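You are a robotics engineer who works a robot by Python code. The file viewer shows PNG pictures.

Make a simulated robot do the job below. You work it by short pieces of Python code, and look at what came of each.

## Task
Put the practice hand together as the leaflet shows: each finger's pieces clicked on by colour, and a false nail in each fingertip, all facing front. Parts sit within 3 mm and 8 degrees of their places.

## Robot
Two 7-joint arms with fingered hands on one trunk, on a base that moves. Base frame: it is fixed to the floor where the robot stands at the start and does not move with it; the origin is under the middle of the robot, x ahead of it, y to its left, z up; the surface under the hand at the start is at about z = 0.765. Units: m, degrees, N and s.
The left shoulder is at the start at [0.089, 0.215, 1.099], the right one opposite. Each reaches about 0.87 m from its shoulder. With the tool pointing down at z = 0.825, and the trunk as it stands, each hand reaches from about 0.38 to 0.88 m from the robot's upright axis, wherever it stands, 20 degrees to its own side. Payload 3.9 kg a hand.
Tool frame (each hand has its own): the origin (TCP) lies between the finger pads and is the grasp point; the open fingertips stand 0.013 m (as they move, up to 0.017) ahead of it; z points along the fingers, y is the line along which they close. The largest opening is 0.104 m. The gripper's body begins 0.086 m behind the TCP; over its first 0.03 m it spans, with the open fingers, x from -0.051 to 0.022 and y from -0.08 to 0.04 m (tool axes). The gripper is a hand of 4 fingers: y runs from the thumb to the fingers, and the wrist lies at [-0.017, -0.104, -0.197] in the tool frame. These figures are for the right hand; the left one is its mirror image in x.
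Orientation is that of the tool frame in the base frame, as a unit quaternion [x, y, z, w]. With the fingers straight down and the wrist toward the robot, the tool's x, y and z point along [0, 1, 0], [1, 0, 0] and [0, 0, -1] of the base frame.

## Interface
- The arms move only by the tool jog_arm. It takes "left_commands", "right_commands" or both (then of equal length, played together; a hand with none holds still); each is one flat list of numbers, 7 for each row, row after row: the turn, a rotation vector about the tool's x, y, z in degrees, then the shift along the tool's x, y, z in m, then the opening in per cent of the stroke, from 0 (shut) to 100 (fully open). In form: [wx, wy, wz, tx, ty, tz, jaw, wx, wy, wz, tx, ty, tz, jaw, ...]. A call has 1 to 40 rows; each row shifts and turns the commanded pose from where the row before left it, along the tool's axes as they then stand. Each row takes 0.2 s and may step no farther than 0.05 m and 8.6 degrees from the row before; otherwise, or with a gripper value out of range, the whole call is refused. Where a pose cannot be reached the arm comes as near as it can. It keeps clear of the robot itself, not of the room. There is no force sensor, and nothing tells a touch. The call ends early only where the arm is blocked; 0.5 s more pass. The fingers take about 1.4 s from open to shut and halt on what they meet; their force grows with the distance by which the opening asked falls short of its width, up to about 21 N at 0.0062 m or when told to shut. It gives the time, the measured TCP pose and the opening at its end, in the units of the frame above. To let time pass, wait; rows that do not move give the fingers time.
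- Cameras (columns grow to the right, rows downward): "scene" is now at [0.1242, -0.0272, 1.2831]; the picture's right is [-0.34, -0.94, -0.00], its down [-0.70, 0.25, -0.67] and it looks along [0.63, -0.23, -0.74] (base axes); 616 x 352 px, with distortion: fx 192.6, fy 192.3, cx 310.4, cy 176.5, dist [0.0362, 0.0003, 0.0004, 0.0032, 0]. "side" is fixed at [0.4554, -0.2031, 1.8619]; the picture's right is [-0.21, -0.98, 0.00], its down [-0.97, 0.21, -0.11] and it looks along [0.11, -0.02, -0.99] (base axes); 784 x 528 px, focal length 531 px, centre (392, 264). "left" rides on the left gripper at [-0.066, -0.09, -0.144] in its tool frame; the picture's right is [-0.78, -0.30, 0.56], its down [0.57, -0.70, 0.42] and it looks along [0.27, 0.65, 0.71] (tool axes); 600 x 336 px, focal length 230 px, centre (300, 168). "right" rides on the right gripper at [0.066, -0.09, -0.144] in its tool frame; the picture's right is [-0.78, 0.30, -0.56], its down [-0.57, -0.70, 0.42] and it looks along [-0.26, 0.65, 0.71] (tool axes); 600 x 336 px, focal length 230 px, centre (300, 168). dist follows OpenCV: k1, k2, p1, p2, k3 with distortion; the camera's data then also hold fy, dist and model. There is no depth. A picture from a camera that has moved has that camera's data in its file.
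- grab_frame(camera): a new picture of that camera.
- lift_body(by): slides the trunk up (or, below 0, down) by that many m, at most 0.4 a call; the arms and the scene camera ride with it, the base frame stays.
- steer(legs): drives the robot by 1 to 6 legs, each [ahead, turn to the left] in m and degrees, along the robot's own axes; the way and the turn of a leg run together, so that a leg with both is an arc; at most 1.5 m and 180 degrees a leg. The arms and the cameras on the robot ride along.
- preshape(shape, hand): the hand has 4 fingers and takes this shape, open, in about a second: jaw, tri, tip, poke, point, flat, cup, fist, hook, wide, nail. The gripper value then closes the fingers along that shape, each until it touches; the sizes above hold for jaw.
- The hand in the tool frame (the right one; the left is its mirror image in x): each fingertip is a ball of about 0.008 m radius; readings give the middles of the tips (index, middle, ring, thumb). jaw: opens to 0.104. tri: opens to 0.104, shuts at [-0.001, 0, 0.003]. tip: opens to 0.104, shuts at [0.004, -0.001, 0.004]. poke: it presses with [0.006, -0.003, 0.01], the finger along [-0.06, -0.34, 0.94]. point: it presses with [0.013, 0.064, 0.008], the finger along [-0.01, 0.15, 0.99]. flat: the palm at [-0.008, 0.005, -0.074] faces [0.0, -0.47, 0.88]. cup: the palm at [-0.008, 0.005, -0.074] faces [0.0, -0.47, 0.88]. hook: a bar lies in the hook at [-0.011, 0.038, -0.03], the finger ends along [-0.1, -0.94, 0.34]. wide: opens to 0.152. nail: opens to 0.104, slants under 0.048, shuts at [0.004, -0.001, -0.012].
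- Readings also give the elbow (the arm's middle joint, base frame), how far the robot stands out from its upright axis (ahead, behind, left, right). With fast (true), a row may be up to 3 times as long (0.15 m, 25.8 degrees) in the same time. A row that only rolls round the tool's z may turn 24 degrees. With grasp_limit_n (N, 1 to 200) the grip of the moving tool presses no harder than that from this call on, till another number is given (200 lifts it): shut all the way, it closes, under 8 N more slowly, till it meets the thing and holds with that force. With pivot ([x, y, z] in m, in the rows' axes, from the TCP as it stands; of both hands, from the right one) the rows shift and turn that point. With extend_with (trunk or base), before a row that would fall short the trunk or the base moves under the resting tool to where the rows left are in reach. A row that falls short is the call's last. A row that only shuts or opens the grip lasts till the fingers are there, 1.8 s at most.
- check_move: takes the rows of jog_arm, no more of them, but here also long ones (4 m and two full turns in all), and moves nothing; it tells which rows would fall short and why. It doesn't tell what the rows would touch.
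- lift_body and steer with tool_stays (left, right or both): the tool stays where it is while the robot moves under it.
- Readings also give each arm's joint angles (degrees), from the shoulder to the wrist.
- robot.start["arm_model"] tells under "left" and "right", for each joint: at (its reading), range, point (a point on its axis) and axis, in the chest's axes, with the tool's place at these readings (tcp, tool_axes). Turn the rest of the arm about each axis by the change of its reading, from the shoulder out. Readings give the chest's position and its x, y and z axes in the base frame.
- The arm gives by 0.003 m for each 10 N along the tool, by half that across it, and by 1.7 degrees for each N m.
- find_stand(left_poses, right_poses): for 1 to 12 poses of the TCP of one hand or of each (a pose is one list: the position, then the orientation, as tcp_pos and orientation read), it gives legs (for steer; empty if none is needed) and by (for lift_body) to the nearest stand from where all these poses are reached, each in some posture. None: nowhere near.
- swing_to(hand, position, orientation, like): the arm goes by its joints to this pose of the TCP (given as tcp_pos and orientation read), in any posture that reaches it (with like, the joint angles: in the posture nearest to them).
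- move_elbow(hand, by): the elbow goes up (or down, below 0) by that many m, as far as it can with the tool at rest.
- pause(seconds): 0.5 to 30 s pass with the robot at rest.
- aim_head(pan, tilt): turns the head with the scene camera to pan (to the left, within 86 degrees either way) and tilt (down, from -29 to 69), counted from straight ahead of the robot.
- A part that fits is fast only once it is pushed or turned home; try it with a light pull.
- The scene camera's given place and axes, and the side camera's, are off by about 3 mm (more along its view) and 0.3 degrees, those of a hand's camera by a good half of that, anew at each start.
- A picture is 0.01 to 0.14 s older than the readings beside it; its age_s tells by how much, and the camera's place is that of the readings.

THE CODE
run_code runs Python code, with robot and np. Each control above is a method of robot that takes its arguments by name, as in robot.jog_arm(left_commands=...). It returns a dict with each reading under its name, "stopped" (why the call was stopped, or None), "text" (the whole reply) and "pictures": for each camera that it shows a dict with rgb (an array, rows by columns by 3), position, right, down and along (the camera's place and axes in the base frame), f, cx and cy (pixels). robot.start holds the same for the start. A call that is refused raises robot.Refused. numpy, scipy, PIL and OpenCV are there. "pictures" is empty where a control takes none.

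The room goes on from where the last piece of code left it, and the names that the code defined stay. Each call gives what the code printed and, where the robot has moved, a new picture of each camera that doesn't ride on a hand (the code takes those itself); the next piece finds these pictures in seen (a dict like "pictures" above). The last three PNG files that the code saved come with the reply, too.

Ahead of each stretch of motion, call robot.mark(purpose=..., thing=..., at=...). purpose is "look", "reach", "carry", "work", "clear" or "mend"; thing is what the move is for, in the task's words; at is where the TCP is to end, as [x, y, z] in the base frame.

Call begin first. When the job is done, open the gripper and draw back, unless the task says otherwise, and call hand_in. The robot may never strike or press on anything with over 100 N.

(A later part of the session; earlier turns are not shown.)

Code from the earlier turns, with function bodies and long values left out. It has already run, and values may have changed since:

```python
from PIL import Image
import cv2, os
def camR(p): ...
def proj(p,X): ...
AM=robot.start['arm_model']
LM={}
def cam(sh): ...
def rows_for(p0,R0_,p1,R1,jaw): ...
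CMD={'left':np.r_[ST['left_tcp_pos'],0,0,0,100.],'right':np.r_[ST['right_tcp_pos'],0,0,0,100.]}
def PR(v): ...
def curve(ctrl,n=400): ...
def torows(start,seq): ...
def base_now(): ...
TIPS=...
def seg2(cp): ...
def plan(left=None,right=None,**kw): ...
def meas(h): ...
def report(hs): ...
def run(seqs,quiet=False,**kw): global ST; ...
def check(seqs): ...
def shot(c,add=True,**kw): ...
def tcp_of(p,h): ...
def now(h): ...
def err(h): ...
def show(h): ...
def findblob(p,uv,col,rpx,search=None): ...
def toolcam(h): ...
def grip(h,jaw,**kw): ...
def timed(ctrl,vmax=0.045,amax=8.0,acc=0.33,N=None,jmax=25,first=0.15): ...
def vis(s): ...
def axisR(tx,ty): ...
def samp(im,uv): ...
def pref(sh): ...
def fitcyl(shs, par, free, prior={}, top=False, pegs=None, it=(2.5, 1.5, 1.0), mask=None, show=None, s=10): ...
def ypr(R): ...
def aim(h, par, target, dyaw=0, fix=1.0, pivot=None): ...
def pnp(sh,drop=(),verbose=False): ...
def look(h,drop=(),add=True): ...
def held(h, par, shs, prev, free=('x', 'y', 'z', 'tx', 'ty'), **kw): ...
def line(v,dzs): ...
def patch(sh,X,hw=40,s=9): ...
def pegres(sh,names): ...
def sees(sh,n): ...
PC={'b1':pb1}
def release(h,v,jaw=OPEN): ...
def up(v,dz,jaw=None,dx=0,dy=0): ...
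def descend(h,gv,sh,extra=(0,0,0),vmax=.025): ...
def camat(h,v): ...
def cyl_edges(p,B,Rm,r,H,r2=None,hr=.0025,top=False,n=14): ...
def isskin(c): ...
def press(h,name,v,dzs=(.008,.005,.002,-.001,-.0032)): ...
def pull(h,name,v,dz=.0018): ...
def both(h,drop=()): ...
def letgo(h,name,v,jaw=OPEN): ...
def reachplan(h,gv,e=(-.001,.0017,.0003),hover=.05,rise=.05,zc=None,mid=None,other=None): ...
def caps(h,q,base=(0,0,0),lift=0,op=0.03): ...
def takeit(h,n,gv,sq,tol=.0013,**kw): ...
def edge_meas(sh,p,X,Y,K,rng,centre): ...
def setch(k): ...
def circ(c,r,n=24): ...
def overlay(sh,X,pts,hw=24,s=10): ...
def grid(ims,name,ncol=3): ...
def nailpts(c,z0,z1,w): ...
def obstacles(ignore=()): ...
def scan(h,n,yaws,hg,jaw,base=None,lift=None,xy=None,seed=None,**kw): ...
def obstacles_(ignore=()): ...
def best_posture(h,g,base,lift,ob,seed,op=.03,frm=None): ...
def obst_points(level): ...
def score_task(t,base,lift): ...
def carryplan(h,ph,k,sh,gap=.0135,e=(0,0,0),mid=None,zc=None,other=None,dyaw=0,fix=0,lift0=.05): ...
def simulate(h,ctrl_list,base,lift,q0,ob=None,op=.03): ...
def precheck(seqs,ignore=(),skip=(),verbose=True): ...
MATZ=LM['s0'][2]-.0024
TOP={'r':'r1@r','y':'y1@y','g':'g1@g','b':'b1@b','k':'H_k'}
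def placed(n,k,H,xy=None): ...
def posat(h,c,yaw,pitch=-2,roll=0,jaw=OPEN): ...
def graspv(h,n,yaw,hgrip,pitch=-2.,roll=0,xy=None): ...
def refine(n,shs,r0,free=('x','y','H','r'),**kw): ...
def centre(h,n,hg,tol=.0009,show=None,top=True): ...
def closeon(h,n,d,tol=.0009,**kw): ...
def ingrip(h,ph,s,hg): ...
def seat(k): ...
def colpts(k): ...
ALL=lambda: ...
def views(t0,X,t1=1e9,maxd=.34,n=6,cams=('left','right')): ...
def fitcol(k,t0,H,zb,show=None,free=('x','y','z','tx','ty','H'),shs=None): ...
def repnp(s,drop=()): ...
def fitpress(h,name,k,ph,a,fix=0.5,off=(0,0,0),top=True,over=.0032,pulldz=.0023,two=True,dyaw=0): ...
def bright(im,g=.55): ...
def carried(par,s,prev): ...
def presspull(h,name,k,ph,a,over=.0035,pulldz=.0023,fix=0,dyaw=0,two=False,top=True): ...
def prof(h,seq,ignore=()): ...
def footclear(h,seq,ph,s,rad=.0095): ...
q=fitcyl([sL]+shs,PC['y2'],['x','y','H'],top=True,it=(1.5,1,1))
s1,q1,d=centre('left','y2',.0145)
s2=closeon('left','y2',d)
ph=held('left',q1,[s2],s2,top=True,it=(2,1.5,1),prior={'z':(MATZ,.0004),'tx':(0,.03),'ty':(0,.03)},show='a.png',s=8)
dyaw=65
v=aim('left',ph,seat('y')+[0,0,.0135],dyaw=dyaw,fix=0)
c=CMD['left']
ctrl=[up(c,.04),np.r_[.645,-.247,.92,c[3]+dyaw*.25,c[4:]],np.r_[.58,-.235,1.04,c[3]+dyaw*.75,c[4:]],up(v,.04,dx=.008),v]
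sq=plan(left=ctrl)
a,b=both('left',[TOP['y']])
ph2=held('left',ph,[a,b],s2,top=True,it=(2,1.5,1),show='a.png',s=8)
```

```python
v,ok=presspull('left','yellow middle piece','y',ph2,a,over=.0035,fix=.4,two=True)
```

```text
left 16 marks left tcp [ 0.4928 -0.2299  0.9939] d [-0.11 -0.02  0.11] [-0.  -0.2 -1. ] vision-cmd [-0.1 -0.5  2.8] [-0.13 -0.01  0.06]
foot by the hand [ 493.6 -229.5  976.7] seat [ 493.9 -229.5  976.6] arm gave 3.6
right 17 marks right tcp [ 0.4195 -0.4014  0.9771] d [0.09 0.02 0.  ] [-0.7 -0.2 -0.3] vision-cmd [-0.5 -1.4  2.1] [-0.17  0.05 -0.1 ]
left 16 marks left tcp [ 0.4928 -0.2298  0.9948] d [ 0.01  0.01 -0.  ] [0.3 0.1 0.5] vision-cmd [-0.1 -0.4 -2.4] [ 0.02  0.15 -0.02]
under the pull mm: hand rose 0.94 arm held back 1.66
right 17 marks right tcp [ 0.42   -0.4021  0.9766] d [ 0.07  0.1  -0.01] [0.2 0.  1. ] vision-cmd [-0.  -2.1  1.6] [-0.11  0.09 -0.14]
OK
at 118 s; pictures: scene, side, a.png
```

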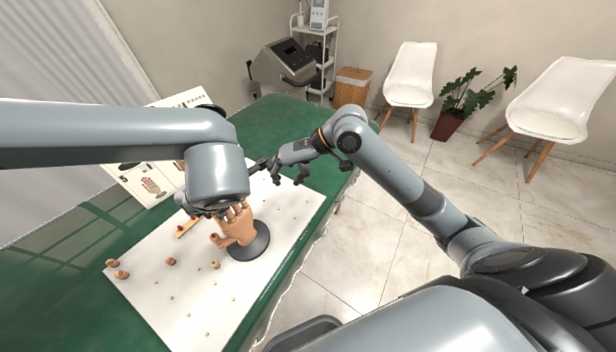

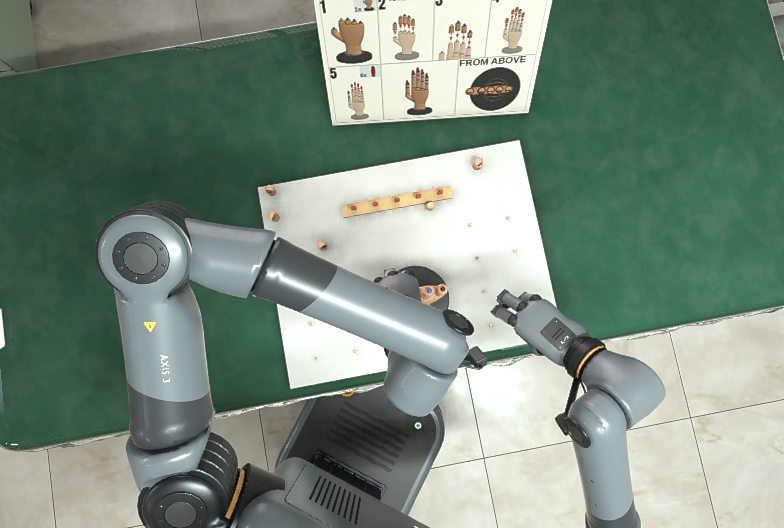

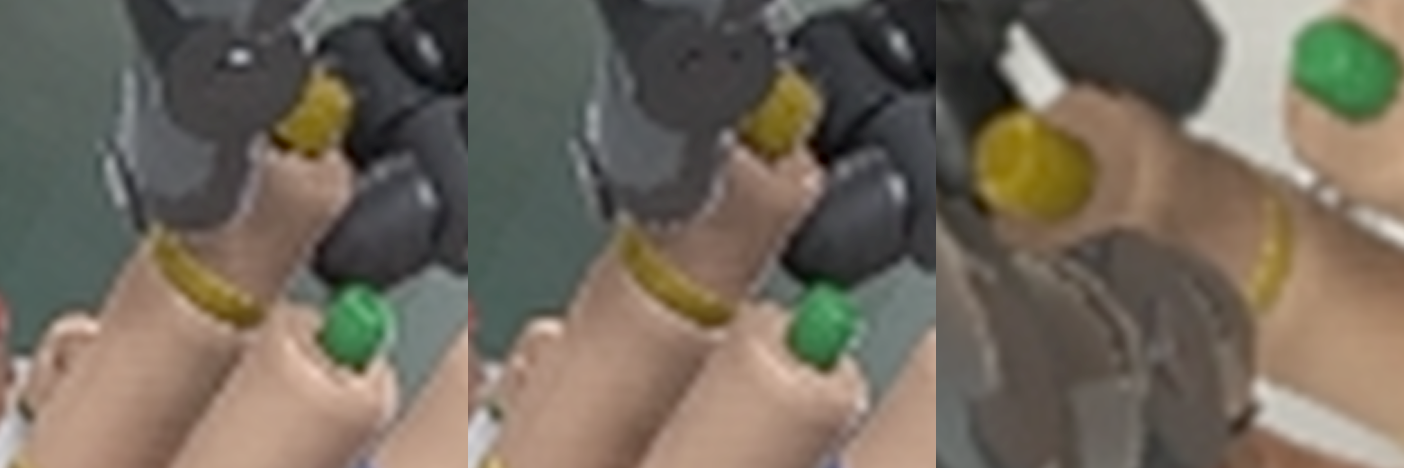

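```python
letgo('left','yellow middle piece',v,31); placed('y2','y',.022)
setch('g')
shs=views(60,LM['g2'],maxd=.36,n=6); print([(s['cam'],s['st']['clock']) for s in shs])
PC['g2']=refine('g2',shs,.009,free=('x','y','H'),show='a.png',s=8)
LM['g2'][:2]=[PC['g2']['x'],PC['g2']['y']]
for yaw,roll,pitch in [(-5,-8,-2),(-10,-8,-2),(-15,-8,-2),(0,-8,-2),(0,-6,-2),(-5,-6,-2),(-10,-5,-2),(-20,-5,-2)]:
    print(roll,pitch,end=' '); scan('left','g2',[yaw],.019,29,roll=roll,pitch=pitch)
```

```text
[('right', 74.6), ('right', 88.4), ('right', 77.4), ('right', 90.7), ('right', 103.5)]
fit {'x': 518.06, 'y': -159.16, 'z': 781.33, 'tx': 0.0, 'ty': 0.0, 'r': 9.0, 'r2': 9.0, 'H': 28.44, 'hr': 3.8, 'hp': 3.9} sd {'x': 0.05, 'y': 0.04, 'H': 0.2} n [72, 75, 73, 74, 74]
-8 -2 -5 ik 0.0 margin 10 [  84.   61. -111.  134. -147.   82.  -36.] arm 45.4 wrist hand 20.2 palm1
-8 -2 -10 ik 0.0 margin 9 [  84.   63. -112.  135. -150.   79.  -40.] arm 51.2 wrist hand 21.1 palm1
-8 -2 -15 ik 0.0 margin 7 [  84.   66. -113.  137. -153.   75.  -44.] arm 54.6 j7 hand 21.8 palm1
-8 -2 0 ik 0.0 margin 12 [  84.   59. -110.  132. -144.   85.  -33.] arm 39.5 wrist hand 19.0 palm1
-6 -2 0 ik 0.0 margin 13 [  84.   58. -110.  131. -142.   85.  -34.] arm 34.4 wrist hand 15.4 palm1
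-6 -2 -5 ik 0.0 margin 11 [  84.   60. -111.  133. -145.   83.  -38.] arm 40.4 wrist hand 16.9 palm1
-5 -2 -10 ik 0.0 margin 10 [  85.   61. -111.  134. -147.   80.  -42.] arm 43.8 wrist hand 16.2 palm1
-5 -2 -20 ik 0.0 margin 8 [  85.   66. -113.  136. -153.   73.  -50.] arm 52.2 j7 hand 17.3 palm1
at 119 s; pictures: scene, side
```

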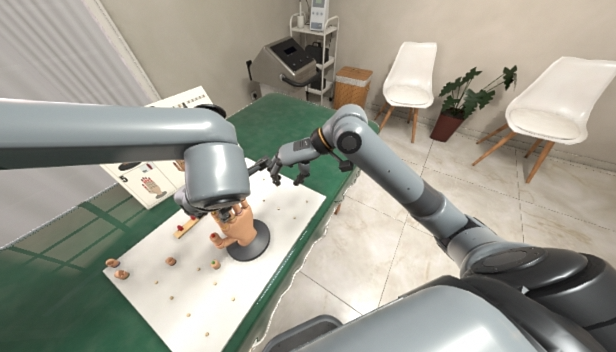

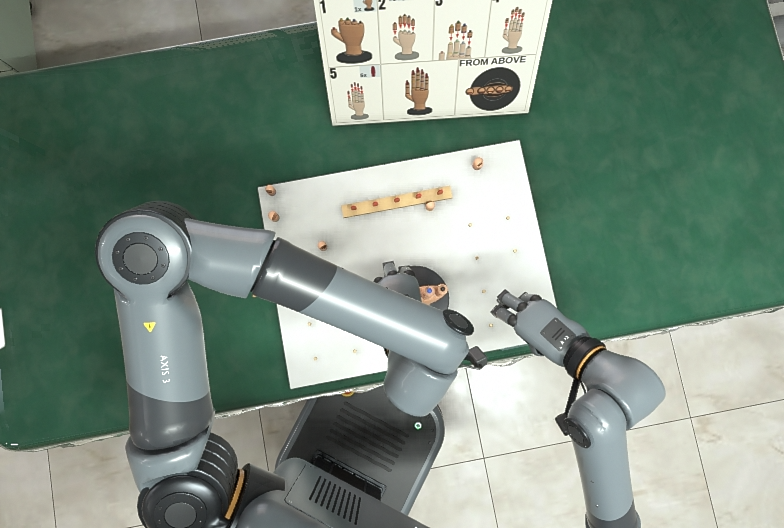

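```python
gv=graspv('left','g2',0,.019,roll=-6); gv[6]=31
hv=up(gv,.042); hv[:3]-=[.0002,-.0005,-.0006]
c=CMD['left']
for mids in ([[.515,-.215,1.045,0,-2,2,31],[.55,-.17,.985,0,-2,-3,31],[.535,-.158,.90,0,-2,-6,31]],
             [[.52,-.215,1.045,0,-2,2,31],[.56,-.175,.985,0,-2,-2,31],[.54,-.158,.90,0,-2,-6,31]]):
    sq=plan(left=[up(c,.032)]+mids+[hv]); precheck(sq); prof('left',sq['left']); check(sq)
```

```text
rows 30 clear {'left': (np.float64(0.0066), 'i3', 0)} arms (np.float64(0.084), 'cam', 0) ikerr {'left': np.float64(0.0002)} {'left': [84.0, 65.0, -103.0, 136.0, -138.0, 88.0, -40.0]}
7:i3 10:i3 14:th2 20:th2 31:th2 23:th2 17:th1 16:thb 17:thb 18:thb | joint margin 5
['every row is in reach']
rows 30 clear {'left': (np.float64(0.0066), 'i3', 0)} arms (np.float64(0.084), 'cam', 0) ikerr {'left': np.float64(0.0002)} {'left': [84.0, 65.0, -102.0, 136.0, -138.0, 88.0, -40.0]}
7:i3 10:th2 13:th2 19:th2 31:th1 26:th1 17:th1 15:thb 17:thb 18:thb | joint margin 5
['every row is in reach']
at 119 s; pictures: scene, side
```

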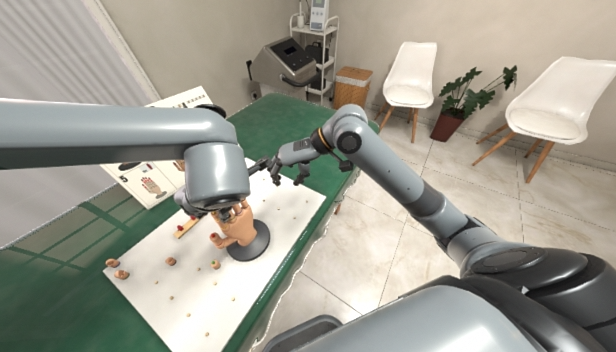

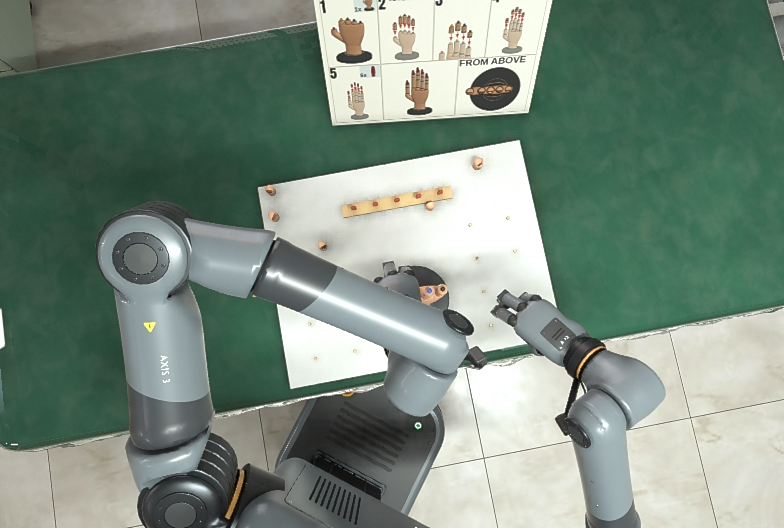

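```python
for pg in (-2,2):
  gv=graspv('left','g2',0,.019,roll=-6,pitch=pg); gv[6]=31
  hv=up(gv,.04); hv[:3]-=[.0002,-.0005,-.0006]
  for mids in ([[.515,-.215,1.048,0,-2,2,31],[.555,-.17,.99,2,4,0,31],[.54,-.155,.90,2,5,-5,31]],
             [[.515,-.215,1.048,0,0,3,31],[.56,-.165,.99,0,6,2,31],[.545,-.152,.90,0,6,-3,31]]):
    sq=plan(left=[up(c,.035)]+mids+[hv]); precheck(sq); prof('left',np.vstack([sq['left'],gv]),['g2'])
print(AM['left']['range'])
```

```text
rows 30 clear {'left': (np.float64(0.0066), 'i3', 0)} arms (np.float64(0.084), 'cam', 0) ikerr {'left': np.float64(0.0002)} {'left': [83.0, 65.0, -102.0, 136.0, -138.0, 89.0, -40.0]}
7:i3 10:i3 15:th2 22:th2 34:th2 28:th2 19:th1 16:thb 17:thb 17:thb 15:palm1 | joint margin 7
rows 30 clear {'left': (np.float64(0.0066), 'i3', 0)} arms (np.float64(0.084), 'cam', 0) ikerr {'left': np.float64(0.0001)} {'left': [82.0, 65.0, -101.0, 136.0, -139.0, 89.0, -41.0]}
7:i3 10:i3 16:th2 24:th2 38:th2 35:th2 23:th1 17:thb 17:thb 17:thb 15:palm1 | joint margin 7
rows 30 clear {'left': (np.float64(0.0066), 'i3', 0)} arms (np.float64(0.084), 'cam', 0) ikerr {'left': np.float64(0.0002)} {'left': [83.0, 68.0, -101.0, 136.0, -135.0, 83.0, -44.0]}
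7:i3 10:i3 15:th2 22:th2 34:th2 28:th2 19:th1 16:thb 16:thb 17:thb 16:thb | joint margin 7
rows 30 clear {'left': (np.float64(0.0066), 'i3', 0)} arms (np.float64(0.084), 'cam', 0) ikerr {'left': np.float64(0.0001)} {'left': [82.0, 68.0, -101.0, 136.0, -135.0, 84.0, -44.0]}
7:i3 10:i3 16:th2 24:th2 38:th2 35:th2 23:th1 17:thb 17:thb 17:thb 16:thb | joint margin 8
[[-66.0, 170.0], [-23.0, 147.0], [-147.0, 147.0], [2.0, 144.0], [-164.0, 164.0], [-115.0, 115.0], [-172.0, 172.0]]
at 119 s; pictures: none, as the robot has not moved
```

```python
gv=graspv('left','g2',0,.019,roll=-6,pitch=-2); gv[6]=31
hv=up(gv,.04); hv[:3]-=[.0002,-.0005,-.0006]
mids=[[.515,-.215,1.048,0,0,3,31],[.56,-.165,.99,0,6,2,31],[.545,-.152,.90,0,6,-3,31]]
sq=plan(left=[up(c,.035)]+mids+[hv]); check(sq)
robot.mark(purpose='reach',thing='green middle piece',at=[float(x) for x in gv[:3]])
run(sq)
sL,sR=both('left'); setch('g')
q=fitcyl([sL],PC['g2'],['x','y'],top=True,it=(2,1.5,1),show='a.png',s=8)
Image.fromarray(np.vstack([cv2.resize(bright(x['p']['rgb'],.75),None,fx=2,fy=2,interpolation=cv2.INTER_LANCZOS4) for x in (sL,sR)])).save('b.png')
sq=descend('left',gv,sL); precheck(sq,['g2']); prof('left',sq['left'],['g2'])
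```

```text
['every row is in reach']
t 121.3 chest [0.112, -0.0411, 1.1739]
left cmd [0.5168, -0.1595, 0.8445, 0.0, -2.0, -6.0, 31.0] meas-cmd mm [ 1.3 -0.4 -0.7] deg [-0.32 -0.11  0.06] w 0.0317 q [82.2, 64.8, -101.0, 136.1, -138.7, 88.8, -40.7]
   tips [[-0.0092, 0.0232, 0.0031], [0.0109, 0.0237, 0.0044], [0.0303, -0.0066, -0.0536], [-0.001, -0.0251, 0.0024]]
left 6 marks left tcp [ 0.5165 -0.1615  0.8439] d [-0.04  0.05 -0.01] [-0.  -0.7 -1.3] vision-cmd [-0.3 -2.  -0.6] [-0.33 -0.06 -0.02]
right 15 marks right tcp [ 0.4191 -0.4025  0.9765] d [0.11 0.05 0.09] [-0.1 -1.1 -0.1] vision-cmd [-0.9 -2.5  1.5] [-0.14  0.04 -0.11]
fit {'x': 518.01, 'y': -159.43, 'z': 781.33, 'tx': 0.0, 'ty': 0.0, 'r': 9.0, 'r2': 9.0, 'H': 28.44, 'hr': 3.8, 'hp': 3.9} sd {'x': 0.08, 'y': 0.07} n [50]
rows 15 clear {'left': (np.float64(0.017), 'palm1', 6)} arms (np.float64(0.135), 'cam', 0) ikerr {'left': np.float64(0.0001)} {'left': [78.0, 61.0, -104.0, 132.0, -144.0, 88.0, -38.0]}
17:thb 17:palm1 17:palm1 17:palm1 17:palm1 | joint margin 8
at 121 s; pictures: scene, side, a.png, b.png
```

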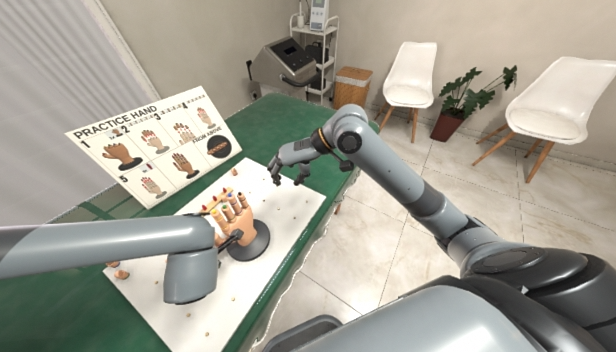

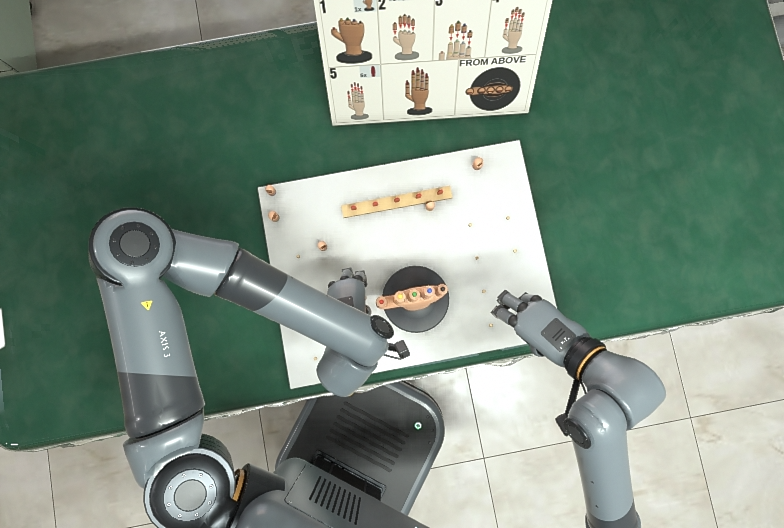

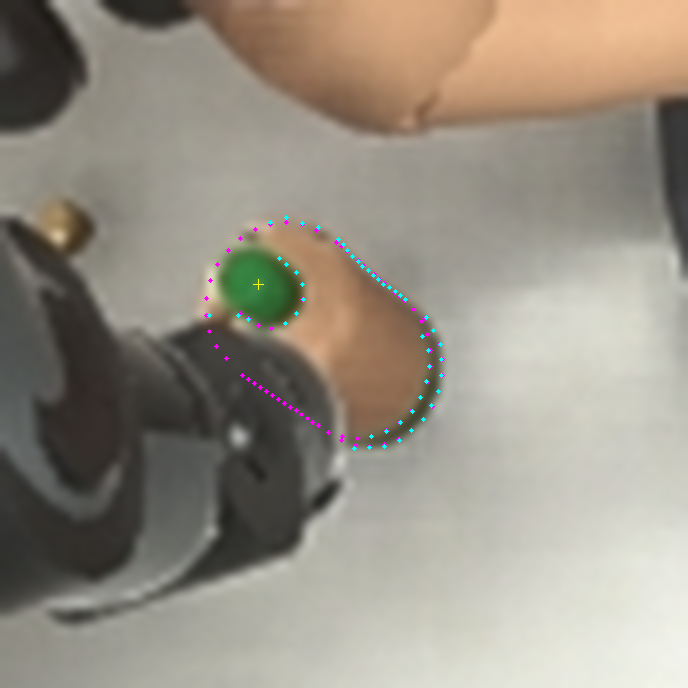

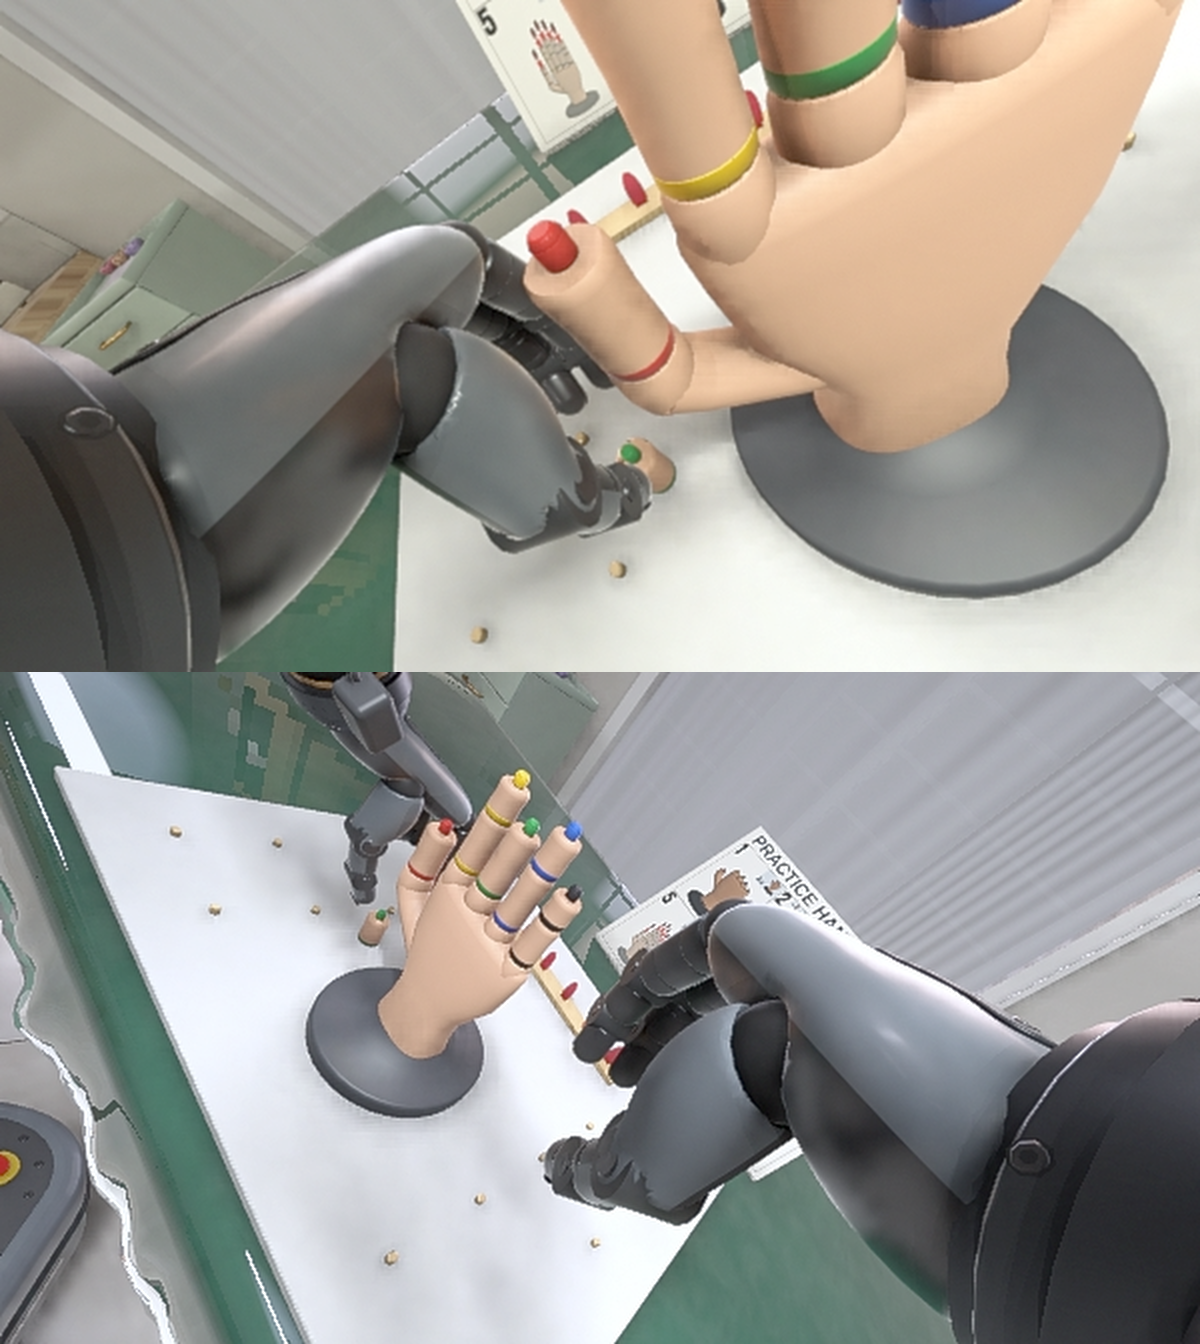

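```python
run(sq,quiet=True)
s1,q1,d=centre('left','g2',.019)
assert np.linalg.norm(d[:2])<.003
s2=closeon('left','g2',d)
ph=held('left',q1,[s2],s2,top=True,it=(2,1.5,1),prior={'z':(MATZ,.0004),'tx':(0,.03),'ty':(0,.03)},show='a.png',s=8)
ingrip('left',ph,s2,.019)
v=aim('left',ph,seat('g')+[0,0,.0135],dyaw=0,fix=0); v[:3]+=(s2['t']-CMD['left'][:3])-np.array([.0001,-.0006,-.0008])
c=CMD['left']
ctrl=[up(c,.04),[.545,-.152,.90,0,4,-3,0],[.56,-.165,.99,0,4,0,0],[.525,-.22,1.062,0,-1,-3,0],up(v,.036,dx=.003,dy=.003),v]
sq=plan(left=ctrl); precheck(sq); prof('left',np.array([*sq['left'],up(v,-.017)])); footclear('left',sq['left'],ph,s2)
```

```text
left 4 marks left tcp [ 0.5168 -0.1585  0.8042] d [ 0.02 -0.02  0.09] [-0.3 -0.4 -0.4] vision-cmd [-0.5 -0.5 -0.3] [-0.11 -0.06 -0.04]
fit {'x': 517.78, 'y': -159.3, 'z': 781.33, 'tx': 0.0, 'ty': 0.0, 'r': 9.0, 'r2': 9.0, 'H': 28.44, 'hr': 3.8, 'hp': 3.9} sd {'x': 0.08, 'y': 0.06} n [63]
piece - grip centre mm [-0.  -1.6 -0.3]
t 124.1 chest [0.1121, -0.0411, 1.1739]
left cmd [0.5173, -0.1596, 0.8045, 0.0, -2.0, -6.0, 0.0] meas-cmd mm [-0.1 -0.2 -0.4] deg [-0.24 -0.03  0.05] w 0.0108 q [77.8, 60.7, -103.6, 131.9, -144.3, 87.5, -38.3]
   tips [[-0.0089, 0.0136, 0.0037], [0.0102, 0.013, 0.0041], [0.03, -0.0067, -0.0555], [0.0005, -0.0134, 0.0028]]
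left 4 marks left tcp [ 0.5171 -0.1606  0.8042] d [-0.05  0.03  0.07] [-0.2  1.   0.6] vision-cmd [-0.2 -1.  -0.3] [-0.24  0.03 -0.  ]
pred [ 517.8 -159.3  781.3] [-0. -0.]
fit {'x': 518.75, 'y': -159.33, 'z': 781.5, 'tx': -0.6, 'ty': 1.1, 'r': 9.0, 'r2': 9.0, 'H': 28.44, 'hr': 3.8, 'hp': 3.9} sd {'x': 0.28, 'y': 0.15, 'z': 0.39, 'tx': 0.35, 'ty': 0.51} n [41]
in tool [1.9 1.9 3.6]
rows 33 clear {'left': (np.float64(0.0092), 'i3', 32)} arms (np.float64(0.105), 'th1', 32) ikerr {'left': np.float64(0.0001)} {'left': [106.0, 60.0, -86.0, 127.0, -105.0, 96.0, -51.0]}
16:palm1 16:thb 16:thb 19:thb 31:th1 48:th2 40:th2 36:th2 34:m3 14:i3 9:i3 2:i3 | joint margin 7
foot clearance [25, 25, 28, 37, 47, 51, 43, 31, 22, 10, 5]
at 124 s; pictures: scene, side, a.png
```

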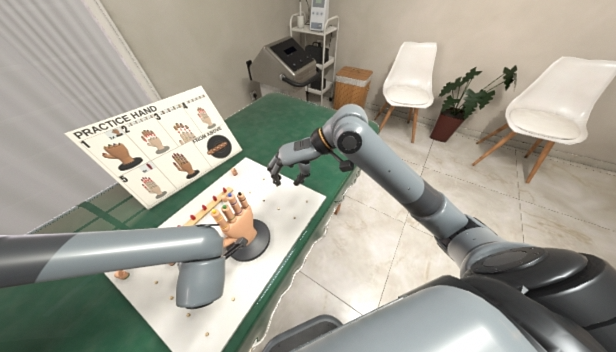

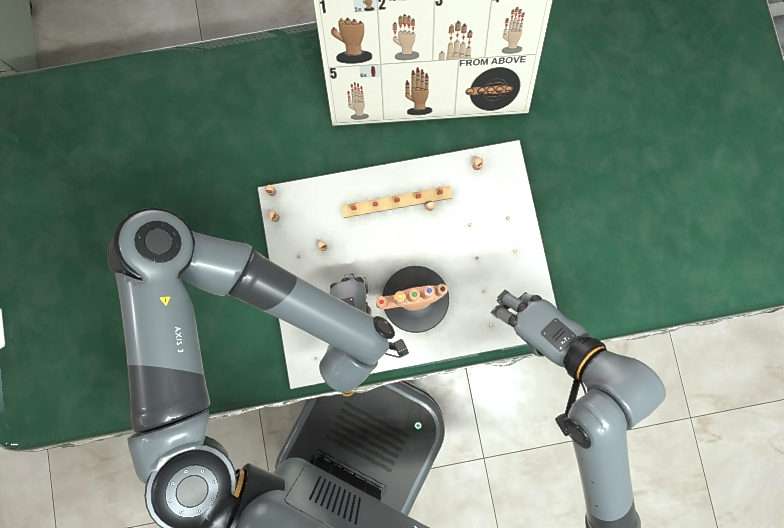

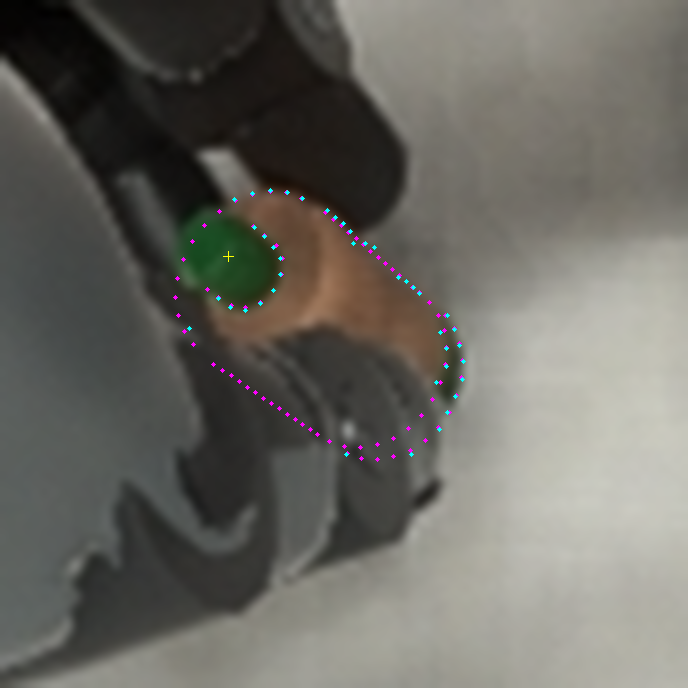

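```python
v=aim('left',ph,seat('g')+[0,0,.0135],dyaw=6,fix=0); v[:3]+=(s2['t']-CMD['left'][:3])-np.array([.0001,-.0006,-.0008])
ctrl=[up(c,.04),[.545,-.152,.90,0,4,-3,0],[.56,-.165,.99,2,4,0,0],[.525,-.22,1.062,4,-1,-3,0],up(v,.036,dx=.003,dy=.003),v]
sq=plan(left=ctrl); precheck(sq); pr=prof('left',np.array([*sq['left'],up(v,-.017)])); footclear('left',sq['left'],ph,s2); check(sq)
assert min(pr)>=2
robot.mark(purpose='carry',thing='green middle piece',at=[float(x) for x in v[:3]])
run(sq)
a,b=both('left',[TOP['g']]); setch('g')
ph2=held('left',ph,[a,b],s2,top=True,it=(2,1.5,1),show='a.png',s=8); ingrip('left',ph2,a,.019); print('seat',seat('g'))
```

```text
rows 33 clear {'left': (np.float64(0.0099), 'm3', 32)} arms (np.float64(0.102), 'cam', 32) ikerr {'left': np.float64(0.0001)} {'left': [106.0, 57.0, -87.0, 124.0, -103.0, 100.0, -46.0]}
16:palm1 16:thb 16:thb 19:thb 31:th1 48:th1 40:th2 36:th2 33:m3 15:m3 10:m3 2:m3 | joint margin 7
foot clearance [25, 25, 28, 37, 47, 51, 43, 31, 22, 10, 5]
['every row is in reach']
t 126.8 chest [0.1127, -0.0405, 1.1721]
left cmd [0.4917, -0.2541, 1.0237, 6.0, -2.0, -6.0, 0.0] meas-cmd mm [1.1 0.3 0.8] deg [ 0.3  -0.03 -0.09] w 0.0084 q [106.9, 56.9, -87.2, 123.8, -102.7, 99.3, -46.7]
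   tips [[-0.0089, 0.0136, 0.0037], [0.0102, 0.013, 0.0041], [0.0305, -0.0034, -0.064], [0.0002, -0.0122, 0.003]]
left 15 marks left tcp [ 0.4912 -0.2539  1.0242] d [-0.01 -0.13  0.03] [ 0.3 -0.7  1.1] vision-cmd [-0.6  0.1  0.5] [ 0.3  -0.04  0.03]
right 16 marks right tcp [ 0.4194 -0.402   0.9767] d [0.07 0.04 0.08] [ 0.  -1.4 -0.1] vision-cmd [-0.6 -2.   1.7] [-0.15  0.05 -0.12]
pred [ 492.7 -252.3 1001.5] [-0.2  1. ]
fit {'x': 492.34, 'y': -252.43, 'z': 1001.99, 'tx': -0.3, 'ty': 1.9, 'r': 9.0, 'r2': 9.0, 'H': 28.44, 'hr': 3.8, 'hp': 3.9} sd {'x': 0.24, 'y': 0.14, 'z': 0.12, 'tx': 0.37, 'ty': 0.54} n [39, 50]
in tool [1.7 1.8 3.1]
seat [ 0.4934 -0.2532  0.9867]
at 127 s; pictures: scene, side, a.png
```

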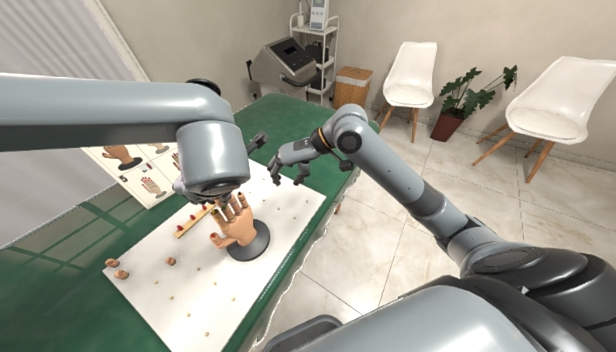

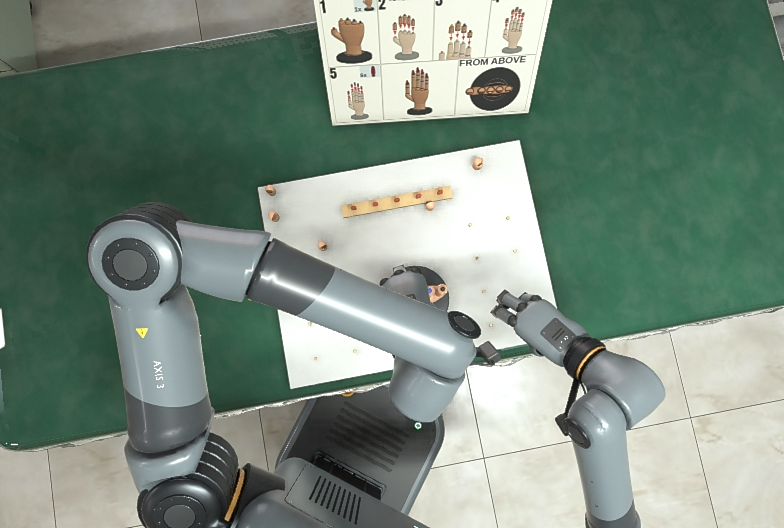

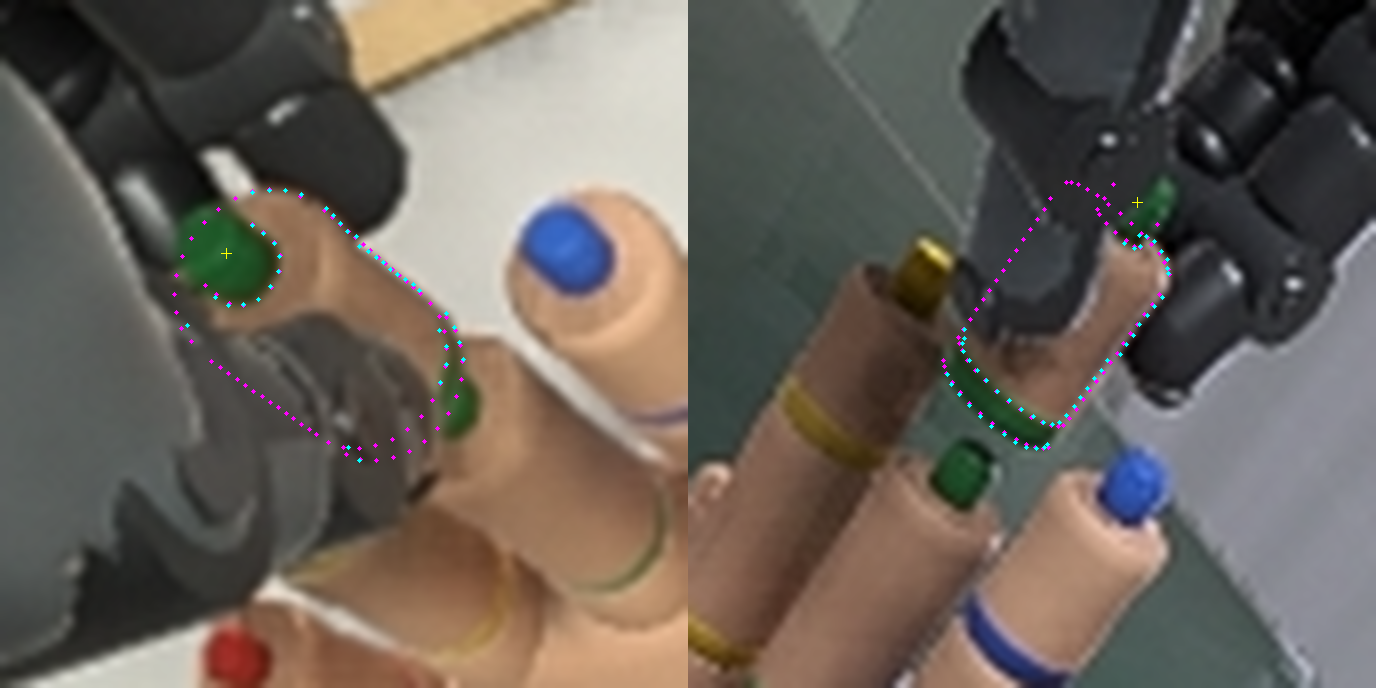

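```python
v,ok=presspull('left','green middle piece','g',ph2,a,over=.0035,fix=.5,dyaw=-2,two=True)
```

```text
left 15 marks left tcp [ 0.4919 -0.2555  1.0089] d [ 0.02 -0.03  0.09] [-0.4  0.5  1.1] vision-cmd [-0.4 -0.7  4. ] [-0.43 -0.13  0.08]
foot by the hand [ 493.6 -254.3  986.7] seat [ 493.4 -253.2  986.7] arm gave 3.5
right 15 marks right tcp [ 0.4187 -0.401   0.9771] d [ 0.11 -0.05 -0.02] [ 0.5 -0.4 -1.2] vision-cmd [-1.3 -1.   2.1] [-0.2   0.04 -0.14]
left 15 marks left tcp [ 0.4921 -0.2556  1.0096] d [-0.02  0.02  0.07] [-0.3  0.6 -0.6] vision-cmd [-0.3 -0.7 -1.4] [0.13 0.13 0.1 ]
under the pull mm: hand rose 0.73 arm held back 1.87
right 16 marks right tcp [ 0.4197 -0.4015  0.9765] d [0.09 0.05 0.07] [-1.1  0.2 -0.8] vision-cmd [-0.3 -1.5  1.5] [-0.16  0.17 -0.11]
OK
at 129 s; pictures: scene, side, a.png
```

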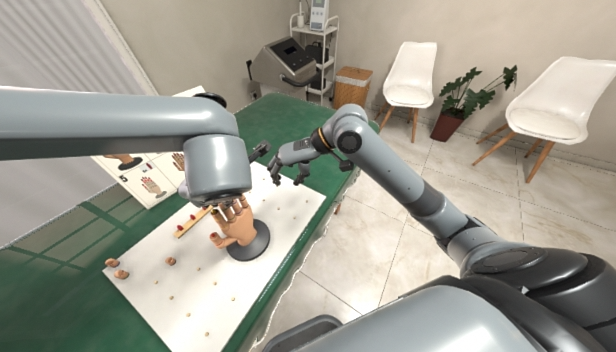

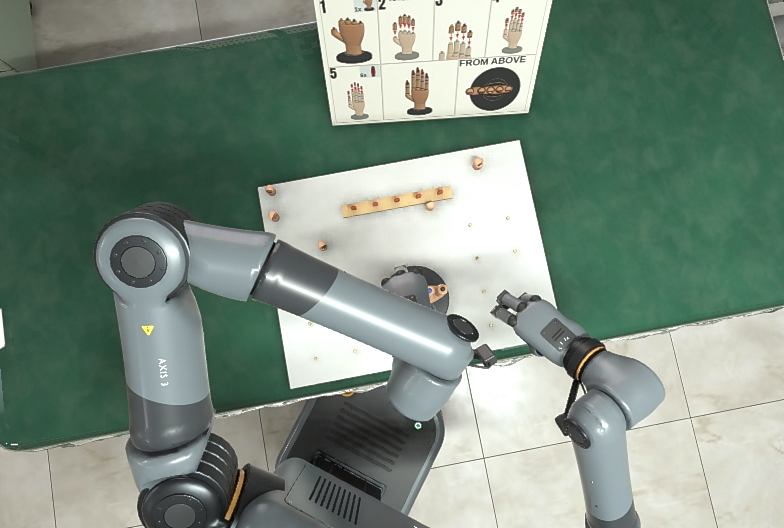

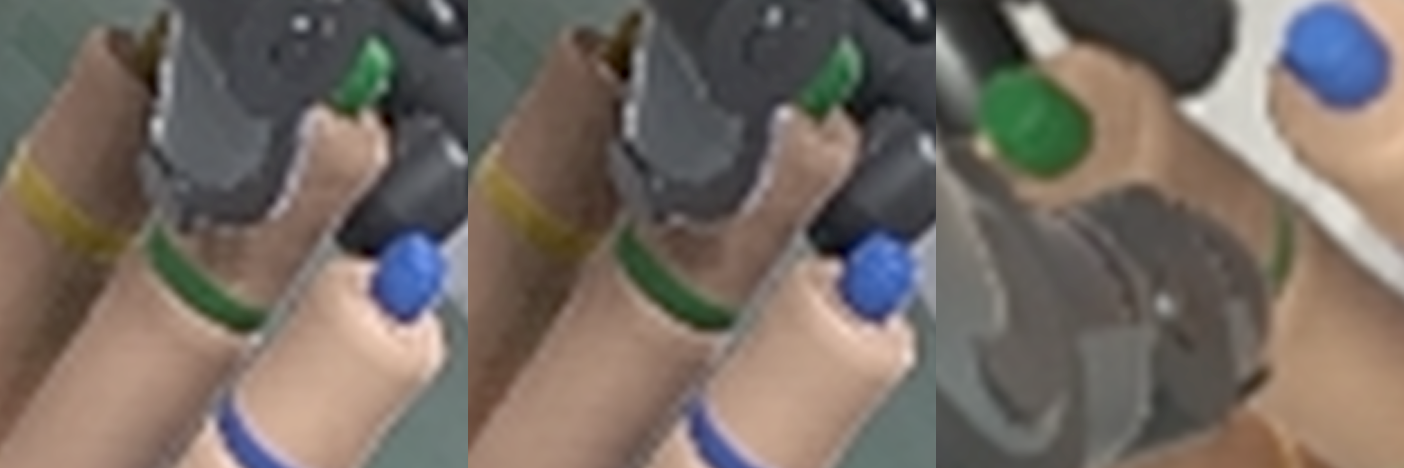

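```python
letgo('left','green middle piece',v,31); placed('g2','g',.0285)
def tviews(n,maxd=.4,t0=0):
    X=np.r_[TIPS[n],MATZ+.012]; out=[]
    for s in ALL():
        if s['st']['clock']<t0: continue
        p=cam(s); c=camR(p)@(X-p['position'])
        if c[2]<.05 or np.linalg.norm(c)>maxd: continue
        uv=proj(p,X)[0]
        if not(10<uv[0]<590 and 10<uv[1]<326): continue
        u,v_=int(uv[0]),int(uv[1])
        if not isskin(s['p']['rgb'][v_-1:v_+2,u-1:u+2].reshape(-1,3).mean(0)): continue
        if any(np.linalg.norm(p['position']-cam(o[1])['position'])<.02 for o in out): continue
        out.append((c[2],s))
    out.sort(key=lambda x:x[0]); return [s for _,s in out]
def upatch(s,X,size=.022,px=300):
    # view re-rendered so that world-up is up
    p=s.get('cam_') or cam(s); d=X-p['position']; d/=np.linalg.norm(d); r=np.cross(d,[0,0,1.]); r/=np.linalg.norm(r); dn=np.cross(d,r)
    g=(np.arange(px)+.5)/px*2-1; gx,gy=np.meshgrid(g,g); Pn=X+size*(gx[...,None]*r+gy[...,None]*dn)
    uv=proj(p,Pn.reshape(-1,3)).reshape(px,px,2)-.5
    im=cv2.remap(s['p']['rgb'],uv[...,0].astype('f4'),uv[...,1].astype('f4'),cv2.INTER_LANCZOS4)
    az=np.degrees(np.arctan2(-d[1],-d[0])); el=np.degrees(np.arcsin(-d[2]))
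    im=np.ascontiguousarray(bright(im,.8)); cv2.putText(im,f"{s['cam'][0]}{s['st']['clock']:.0f} az{az:.0f} el{el:.0f} d{np.linalg.norm(X-p['position'])*1e3:.0f}",(3,14),0,.5,(0,0,255),1)
    return im
ims=[]
for n in ['tk','tb','tg','ty','tr']:
    vs=tviews(n)[:5]; print(n,len(vs))
    ims+=[upatch(s,np.r_[TIPS[n],MATZ+.012]) for s in vs]+[np.zeros((300,300,3),np.uint8)]*(5-len(vs))
grid(ims,'a.png',5)
```

```text
tk 5
tb 2
tg 2
ty 5
tr 2
at 131 s; pictures: scene, side, a.png
```

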